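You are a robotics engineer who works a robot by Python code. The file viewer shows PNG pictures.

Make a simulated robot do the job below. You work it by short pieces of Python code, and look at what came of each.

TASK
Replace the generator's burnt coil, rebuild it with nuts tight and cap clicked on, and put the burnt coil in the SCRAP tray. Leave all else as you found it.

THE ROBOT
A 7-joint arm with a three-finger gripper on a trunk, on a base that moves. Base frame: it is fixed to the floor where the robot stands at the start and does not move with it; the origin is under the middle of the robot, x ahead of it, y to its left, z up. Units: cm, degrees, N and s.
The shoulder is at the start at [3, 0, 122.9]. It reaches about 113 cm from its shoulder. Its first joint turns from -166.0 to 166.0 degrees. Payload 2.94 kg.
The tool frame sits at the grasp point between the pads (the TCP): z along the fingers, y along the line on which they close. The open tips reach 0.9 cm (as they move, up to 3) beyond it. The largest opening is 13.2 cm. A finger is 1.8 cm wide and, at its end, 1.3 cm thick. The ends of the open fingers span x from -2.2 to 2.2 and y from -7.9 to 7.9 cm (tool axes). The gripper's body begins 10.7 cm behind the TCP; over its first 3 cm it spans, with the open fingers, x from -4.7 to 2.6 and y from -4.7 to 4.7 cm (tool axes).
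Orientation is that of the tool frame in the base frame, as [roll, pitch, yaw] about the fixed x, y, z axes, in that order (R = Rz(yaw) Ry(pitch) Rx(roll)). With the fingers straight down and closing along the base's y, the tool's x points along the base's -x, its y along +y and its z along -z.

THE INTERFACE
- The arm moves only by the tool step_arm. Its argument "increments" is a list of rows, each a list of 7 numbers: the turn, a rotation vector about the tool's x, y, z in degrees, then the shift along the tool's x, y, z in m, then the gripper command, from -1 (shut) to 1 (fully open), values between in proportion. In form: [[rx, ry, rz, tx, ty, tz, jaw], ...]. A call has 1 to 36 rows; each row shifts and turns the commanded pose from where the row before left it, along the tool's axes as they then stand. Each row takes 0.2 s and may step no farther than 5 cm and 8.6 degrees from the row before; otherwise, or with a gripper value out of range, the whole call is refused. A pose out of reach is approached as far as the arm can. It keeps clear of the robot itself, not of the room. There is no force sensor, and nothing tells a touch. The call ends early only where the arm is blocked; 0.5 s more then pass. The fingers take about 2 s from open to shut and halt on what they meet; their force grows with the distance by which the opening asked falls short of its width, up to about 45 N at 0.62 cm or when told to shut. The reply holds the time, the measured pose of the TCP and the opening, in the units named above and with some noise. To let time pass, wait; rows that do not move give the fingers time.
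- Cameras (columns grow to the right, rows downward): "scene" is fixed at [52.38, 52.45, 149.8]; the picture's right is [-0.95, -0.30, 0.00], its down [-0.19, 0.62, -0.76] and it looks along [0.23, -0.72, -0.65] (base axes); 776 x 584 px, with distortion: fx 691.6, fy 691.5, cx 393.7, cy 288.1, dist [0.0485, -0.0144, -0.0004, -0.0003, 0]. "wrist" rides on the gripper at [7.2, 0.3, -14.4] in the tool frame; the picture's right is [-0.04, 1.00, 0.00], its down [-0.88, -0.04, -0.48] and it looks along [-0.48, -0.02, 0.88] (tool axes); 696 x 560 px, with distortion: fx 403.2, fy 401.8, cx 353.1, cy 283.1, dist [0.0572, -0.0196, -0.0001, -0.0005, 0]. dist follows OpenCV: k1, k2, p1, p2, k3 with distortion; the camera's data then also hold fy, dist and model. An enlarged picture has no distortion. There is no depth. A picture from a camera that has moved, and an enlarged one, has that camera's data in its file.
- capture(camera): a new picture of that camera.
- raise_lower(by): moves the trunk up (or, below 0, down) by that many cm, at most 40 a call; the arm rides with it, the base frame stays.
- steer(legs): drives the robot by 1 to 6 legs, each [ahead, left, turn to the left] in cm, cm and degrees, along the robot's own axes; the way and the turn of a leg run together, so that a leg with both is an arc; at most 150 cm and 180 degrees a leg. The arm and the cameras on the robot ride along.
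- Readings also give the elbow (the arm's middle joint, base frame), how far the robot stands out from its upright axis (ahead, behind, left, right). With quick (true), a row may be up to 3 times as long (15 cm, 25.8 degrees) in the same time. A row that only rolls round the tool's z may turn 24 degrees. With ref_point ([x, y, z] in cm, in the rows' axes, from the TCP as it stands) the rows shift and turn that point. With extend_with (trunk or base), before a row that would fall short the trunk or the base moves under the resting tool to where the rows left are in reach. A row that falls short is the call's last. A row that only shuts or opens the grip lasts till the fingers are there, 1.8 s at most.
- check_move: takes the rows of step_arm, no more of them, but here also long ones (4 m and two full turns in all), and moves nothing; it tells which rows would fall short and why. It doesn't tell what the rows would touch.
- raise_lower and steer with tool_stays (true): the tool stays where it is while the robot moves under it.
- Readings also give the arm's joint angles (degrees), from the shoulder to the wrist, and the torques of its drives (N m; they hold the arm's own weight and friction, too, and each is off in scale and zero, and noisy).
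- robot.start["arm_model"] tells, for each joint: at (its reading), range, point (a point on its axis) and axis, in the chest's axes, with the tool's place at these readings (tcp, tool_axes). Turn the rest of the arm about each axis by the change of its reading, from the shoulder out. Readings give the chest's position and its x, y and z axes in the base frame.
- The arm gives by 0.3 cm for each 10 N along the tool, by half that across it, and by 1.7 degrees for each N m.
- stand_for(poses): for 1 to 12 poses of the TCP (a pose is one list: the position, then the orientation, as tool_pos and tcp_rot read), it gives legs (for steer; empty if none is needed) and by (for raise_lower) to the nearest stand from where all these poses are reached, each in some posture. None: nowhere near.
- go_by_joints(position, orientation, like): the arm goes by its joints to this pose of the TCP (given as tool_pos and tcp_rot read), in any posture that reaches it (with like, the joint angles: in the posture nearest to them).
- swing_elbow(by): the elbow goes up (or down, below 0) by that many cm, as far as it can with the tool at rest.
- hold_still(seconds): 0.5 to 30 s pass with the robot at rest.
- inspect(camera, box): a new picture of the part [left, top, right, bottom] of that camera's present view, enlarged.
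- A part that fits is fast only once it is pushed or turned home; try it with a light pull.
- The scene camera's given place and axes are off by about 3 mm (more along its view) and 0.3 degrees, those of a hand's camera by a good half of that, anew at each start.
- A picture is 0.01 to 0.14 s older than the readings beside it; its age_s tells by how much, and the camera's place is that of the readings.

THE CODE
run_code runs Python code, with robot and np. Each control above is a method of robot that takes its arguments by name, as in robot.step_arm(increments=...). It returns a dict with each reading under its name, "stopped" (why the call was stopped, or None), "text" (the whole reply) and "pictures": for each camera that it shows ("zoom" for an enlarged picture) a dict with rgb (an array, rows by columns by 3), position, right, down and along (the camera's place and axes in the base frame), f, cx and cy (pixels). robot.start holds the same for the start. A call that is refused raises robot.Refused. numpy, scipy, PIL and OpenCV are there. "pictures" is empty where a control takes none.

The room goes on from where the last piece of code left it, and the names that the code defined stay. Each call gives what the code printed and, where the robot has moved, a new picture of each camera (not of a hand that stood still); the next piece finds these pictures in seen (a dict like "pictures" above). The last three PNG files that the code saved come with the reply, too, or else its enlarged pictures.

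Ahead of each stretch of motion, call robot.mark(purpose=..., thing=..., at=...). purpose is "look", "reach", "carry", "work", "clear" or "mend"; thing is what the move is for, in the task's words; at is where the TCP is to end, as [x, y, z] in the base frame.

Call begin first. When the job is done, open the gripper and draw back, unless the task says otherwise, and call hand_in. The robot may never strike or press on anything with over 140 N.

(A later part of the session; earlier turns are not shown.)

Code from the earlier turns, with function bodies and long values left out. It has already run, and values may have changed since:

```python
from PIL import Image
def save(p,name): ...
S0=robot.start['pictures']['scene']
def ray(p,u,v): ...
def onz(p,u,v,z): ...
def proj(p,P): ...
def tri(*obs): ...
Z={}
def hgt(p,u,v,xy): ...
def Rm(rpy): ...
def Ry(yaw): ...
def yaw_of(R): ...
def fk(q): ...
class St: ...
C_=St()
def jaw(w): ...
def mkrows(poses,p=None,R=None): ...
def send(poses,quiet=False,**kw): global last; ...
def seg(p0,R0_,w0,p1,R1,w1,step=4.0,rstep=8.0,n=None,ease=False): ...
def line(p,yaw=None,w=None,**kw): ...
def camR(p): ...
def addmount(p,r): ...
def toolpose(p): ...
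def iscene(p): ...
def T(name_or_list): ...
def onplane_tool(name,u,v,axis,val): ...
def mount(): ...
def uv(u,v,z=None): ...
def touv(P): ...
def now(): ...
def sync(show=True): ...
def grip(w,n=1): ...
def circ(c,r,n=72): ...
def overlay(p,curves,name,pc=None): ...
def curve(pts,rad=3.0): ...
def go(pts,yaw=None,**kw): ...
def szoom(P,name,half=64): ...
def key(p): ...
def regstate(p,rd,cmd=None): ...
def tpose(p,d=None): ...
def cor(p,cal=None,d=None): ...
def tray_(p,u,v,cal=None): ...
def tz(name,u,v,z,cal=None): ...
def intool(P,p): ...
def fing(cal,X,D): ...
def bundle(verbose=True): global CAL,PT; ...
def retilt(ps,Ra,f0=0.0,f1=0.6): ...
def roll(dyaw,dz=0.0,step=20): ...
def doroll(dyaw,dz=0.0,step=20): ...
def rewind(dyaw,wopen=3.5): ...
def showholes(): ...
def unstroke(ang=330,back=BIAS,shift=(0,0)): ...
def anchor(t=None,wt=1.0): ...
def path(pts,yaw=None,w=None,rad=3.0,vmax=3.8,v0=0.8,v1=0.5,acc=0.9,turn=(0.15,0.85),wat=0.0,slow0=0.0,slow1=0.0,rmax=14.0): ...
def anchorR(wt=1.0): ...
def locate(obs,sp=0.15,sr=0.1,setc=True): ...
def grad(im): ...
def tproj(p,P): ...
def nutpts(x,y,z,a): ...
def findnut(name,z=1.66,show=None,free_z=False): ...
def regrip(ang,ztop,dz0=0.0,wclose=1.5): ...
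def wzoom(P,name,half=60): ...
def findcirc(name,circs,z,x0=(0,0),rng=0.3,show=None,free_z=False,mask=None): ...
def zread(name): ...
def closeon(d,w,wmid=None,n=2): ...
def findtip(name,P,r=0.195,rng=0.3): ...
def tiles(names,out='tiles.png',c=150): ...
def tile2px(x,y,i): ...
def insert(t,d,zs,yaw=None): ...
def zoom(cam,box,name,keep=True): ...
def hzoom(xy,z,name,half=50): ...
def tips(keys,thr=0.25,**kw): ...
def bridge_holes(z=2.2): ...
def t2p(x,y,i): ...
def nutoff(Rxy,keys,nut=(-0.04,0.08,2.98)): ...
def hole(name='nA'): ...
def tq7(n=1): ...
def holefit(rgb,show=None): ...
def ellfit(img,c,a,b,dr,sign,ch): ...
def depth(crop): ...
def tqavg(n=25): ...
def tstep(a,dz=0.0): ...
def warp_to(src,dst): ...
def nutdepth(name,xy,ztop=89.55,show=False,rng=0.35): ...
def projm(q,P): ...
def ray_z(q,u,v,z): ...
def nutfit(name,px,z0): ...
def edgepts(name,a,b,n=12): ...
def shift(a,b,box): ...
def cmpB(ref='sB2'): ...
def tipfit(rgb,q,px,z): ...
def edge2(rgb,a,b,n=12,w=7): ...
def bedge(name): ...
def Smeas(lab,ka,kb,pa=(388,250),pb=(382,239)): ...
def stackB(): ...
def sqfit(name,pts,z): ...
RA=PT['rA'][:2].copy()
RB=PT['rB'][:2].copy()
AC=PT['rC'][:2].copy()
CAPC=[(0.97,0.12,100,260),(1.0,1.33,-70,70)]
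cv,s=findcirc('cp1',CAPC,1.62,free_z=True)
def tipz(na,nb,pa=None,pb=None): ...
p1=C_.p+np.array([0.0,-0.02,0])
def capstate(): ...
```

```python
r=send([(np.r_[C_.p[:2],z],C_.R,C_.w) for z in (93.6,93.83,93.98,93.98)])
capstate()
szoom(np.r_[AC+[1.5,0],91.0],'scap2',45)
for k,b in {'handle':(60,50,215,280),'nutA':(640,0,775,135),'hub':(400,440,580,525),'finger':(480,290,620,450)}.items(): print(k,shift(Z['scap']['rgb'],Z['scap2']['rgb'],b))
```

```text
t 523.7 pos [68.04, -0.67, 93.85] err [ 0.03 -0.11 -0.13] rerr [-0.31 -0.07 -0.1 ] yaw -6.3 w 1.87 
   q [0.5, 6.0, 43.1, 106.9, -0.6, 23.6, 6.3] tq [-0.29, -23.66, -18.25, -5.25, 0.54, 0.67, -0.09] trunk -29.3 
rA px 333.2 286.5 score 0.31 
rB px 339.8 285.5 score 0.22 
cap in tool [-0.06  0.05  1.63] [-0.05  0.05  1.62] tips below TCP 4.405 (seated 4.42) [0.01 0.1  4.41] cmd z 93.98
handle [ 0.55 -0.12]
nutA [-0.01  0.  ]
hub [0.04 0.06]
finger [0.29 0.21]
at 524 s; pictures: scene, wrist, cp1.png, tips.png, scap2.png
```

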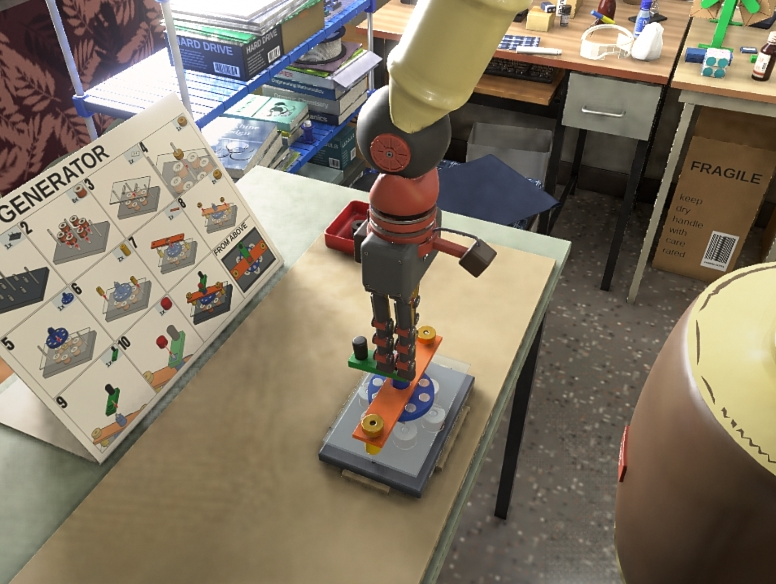

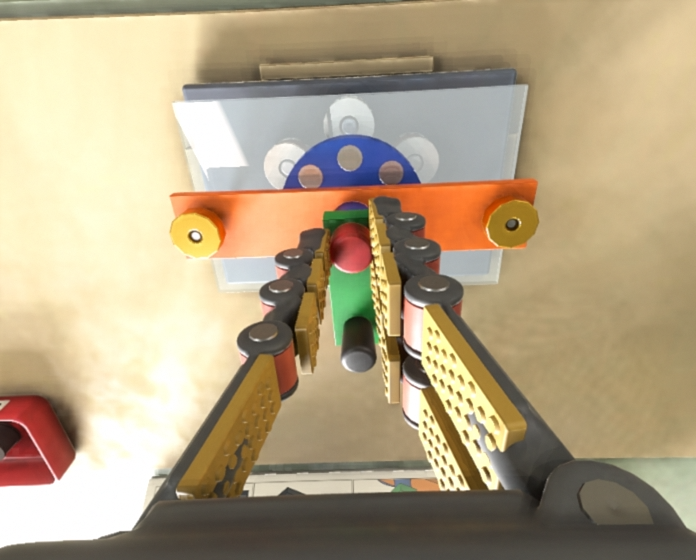

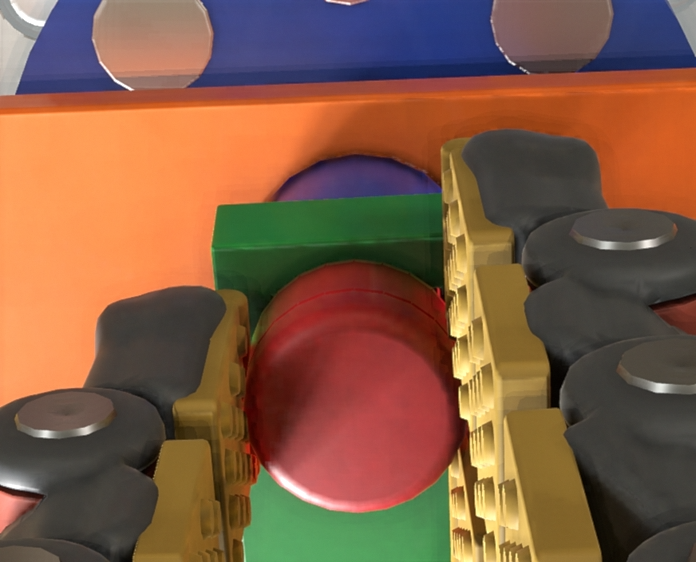

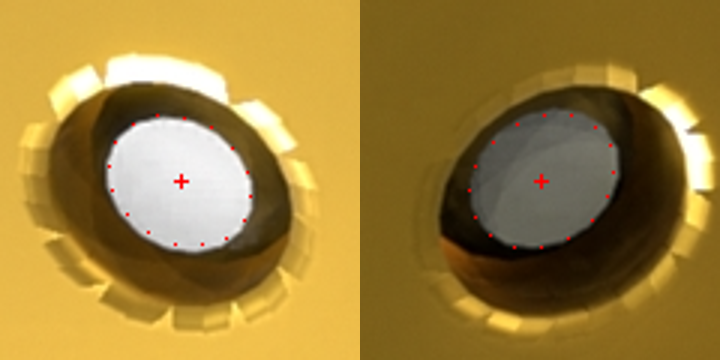

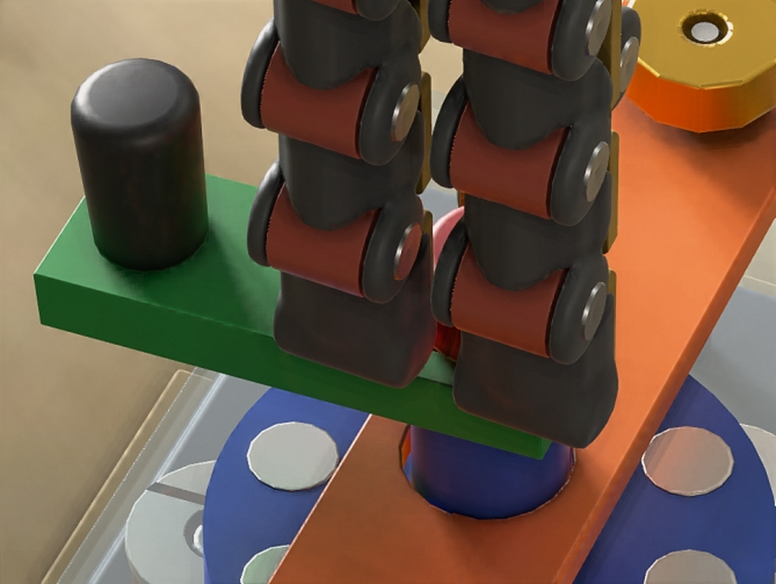

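```python
robot.mark(purpose='clear',thing='cap',at=[67.93,-0.5,93.9])
p=np.r_[C_.p[:2],93.88]
r=send([(p,C_.R,C_.w),(p,C_.R,4.5),(p,C_.R,4.5)])
z=capstate()
szoom(np.r_[AC+[1.5,0],91.0],'scap2',45);
```

```text
t 525.2 pos [67.97, -0.38, 93.84] err [-0.04  0.18 -0.04] rerr [-0.31 -0.07 -0.1 ] yaw -6.3 w 4.43 
   q [0.4, 6.0, 43.1, 106.9, -0.7, 23.7, 6.3] tq [-0.12, -22.6, -18.21, -6.36, 0.31, 0.0, -0.05] trunk -29.3 
rA px 348.7 287.1 score 0.28 
rB px 346.8 286.8 score 0.21 
cap in tool [-0.15  0.05  1.65] [-0.14  0.05  1.62] tips below TCP 4.453 (seated 4.42) [-0.1   0.09  4.45] cmd z 93.88
at 525 s; pictures: scene, wrist, cp1.png, tips.png, scap2.png
```

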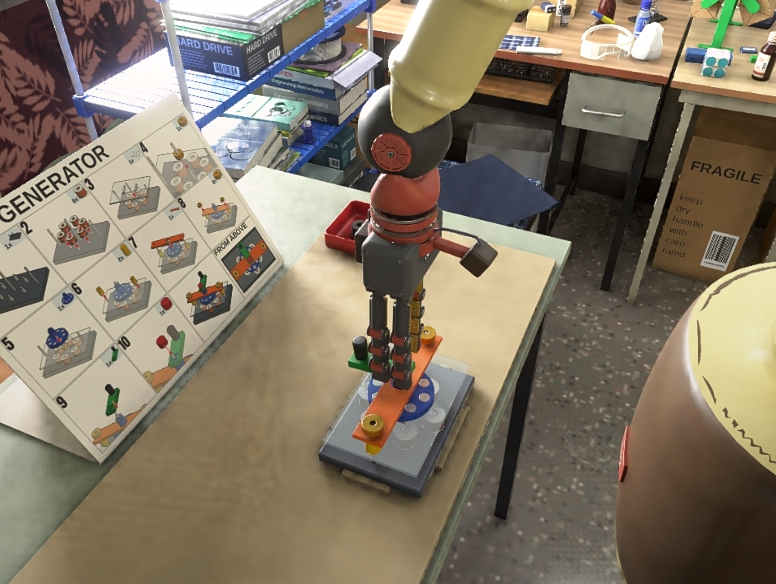

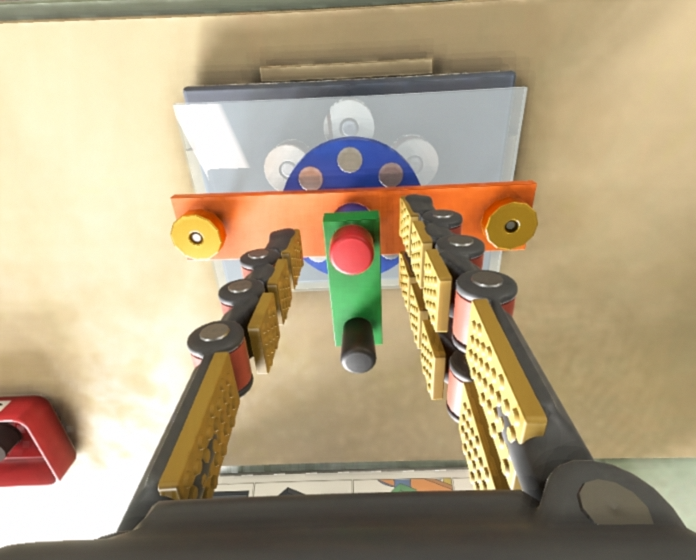

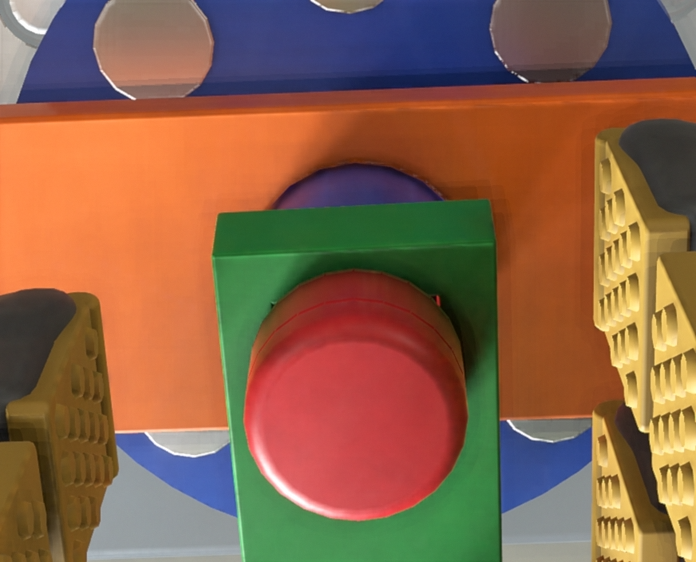

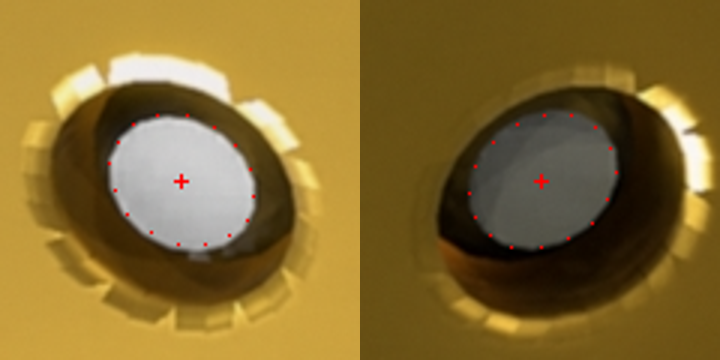

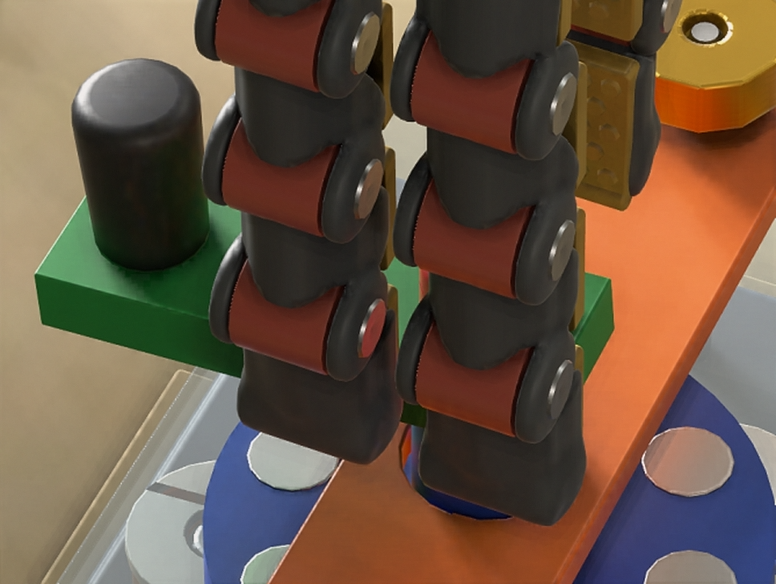

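```python
robot.mark(purpose='clear',thing='cap',at=[59.0,-2.0,110.0])
p0=C_.p.copy()
r=go([[p0[0],p0[1],103.0],[59.0,-2.0,110.0]],w=9.0,wat=0.3,rad=4.0,rmax=8.4)
pn=zoom('scene',[335,318,464,415],'_g1n'); a=Z['g1']; b=warp_to(pn,a)
Image.fromarray(np.hstack([a['rgb'],b])).save('cmp2.png')
ov=np.dstack([a['rgb'].mean(2),b.mean(2),b.mean(2)]).astype(np.uint8); Image.fromarray(ov).save('ov.png')
now_=robot.capture(camera='scene')['pictures']['scene']['rgb']
Image.fromarray(np.hstack([S0['rgb'],now_])).save('all.png')
```

```text
t 528.4 pos [58.94, -1.9, 110.08] err [-0.06  0.1   0.08] rerr [-0.19  0.12  0.  ] yaw -6.2 w 9.02 
   q [3.3, -17.6, 33.0, 122.8, -0.2, 41.8, 3.0] tq [-0.26, -12.72, -15.91, -9.44, 0.35, -0.04, -0.04] trunk -29.3
at 528 s; pictures: scene, wrist, cmp2.png, ov.png, all.png
```

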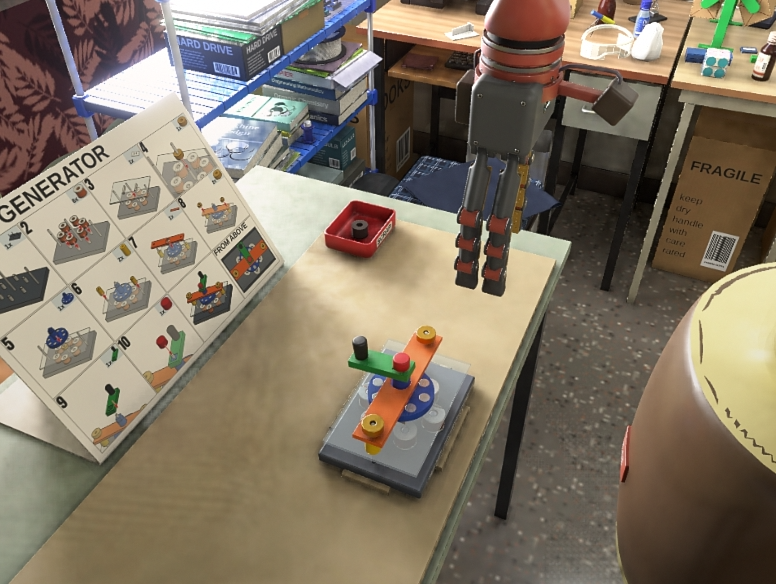

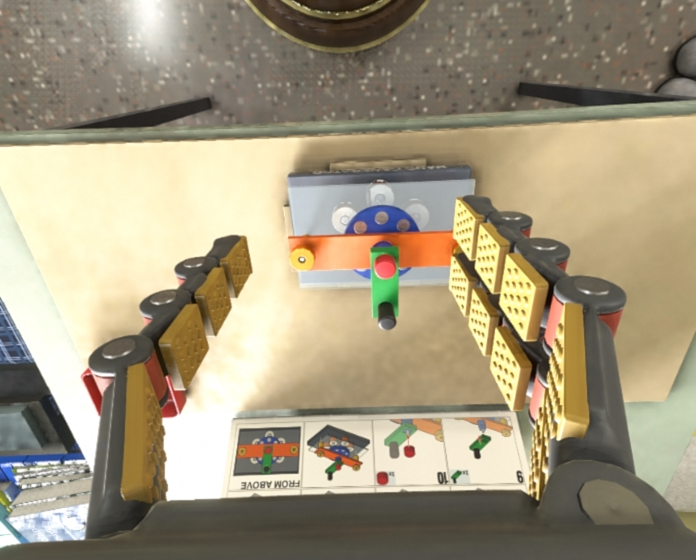

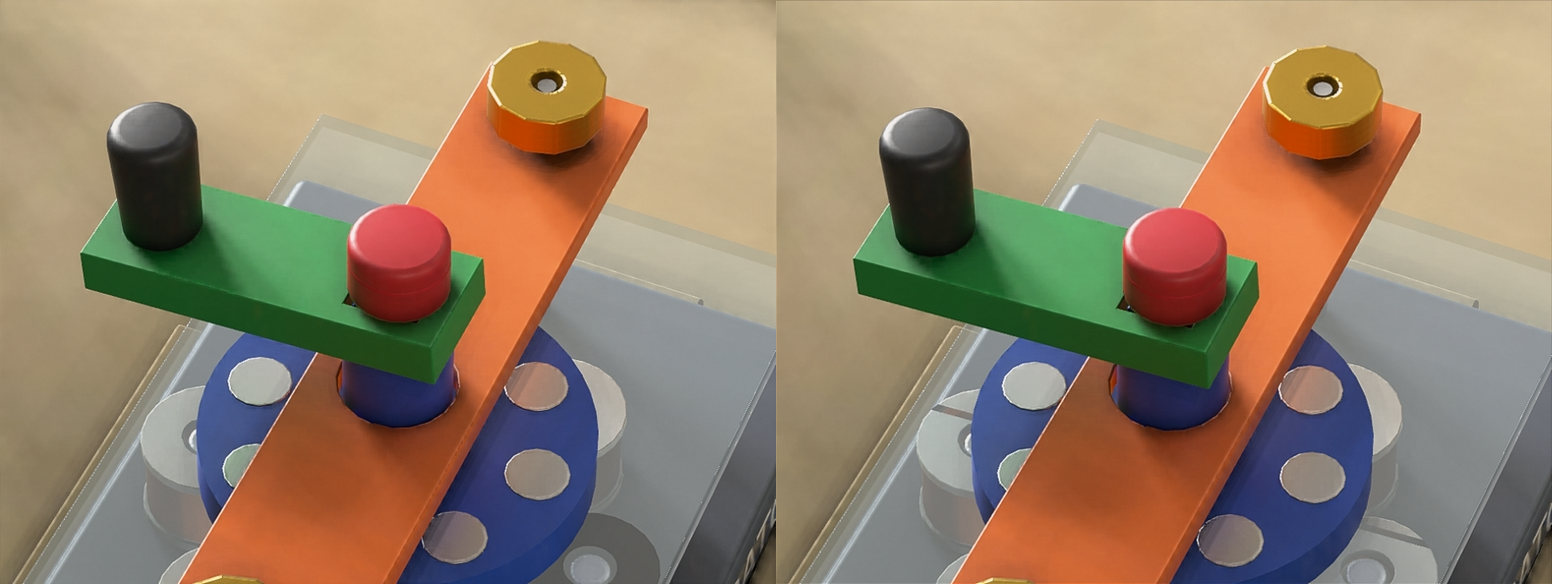

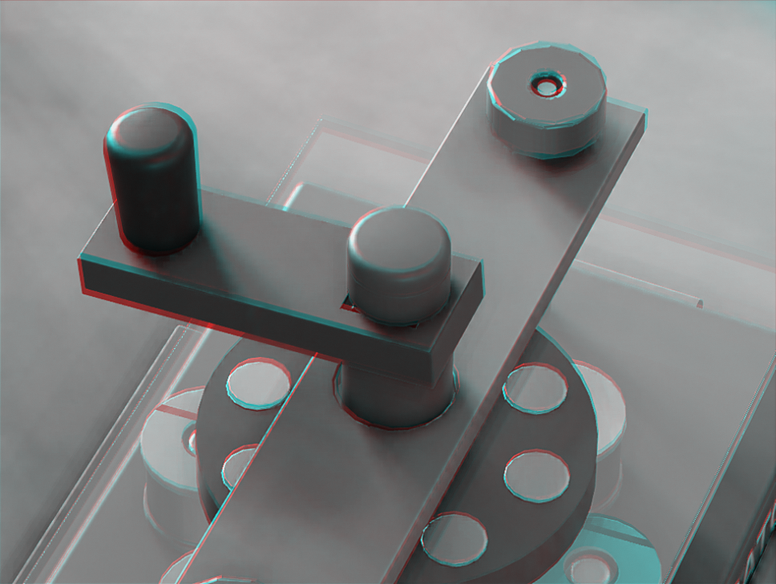

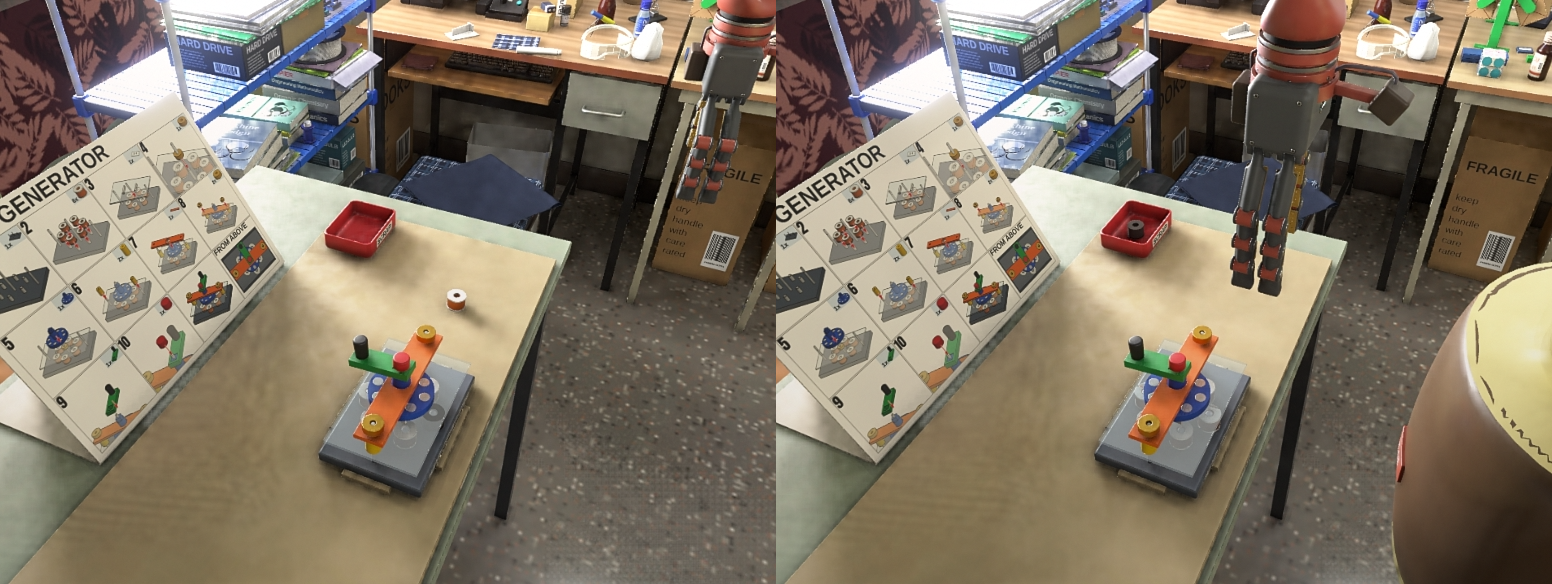

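Request:
hand_in()

```text
Handed in.
```

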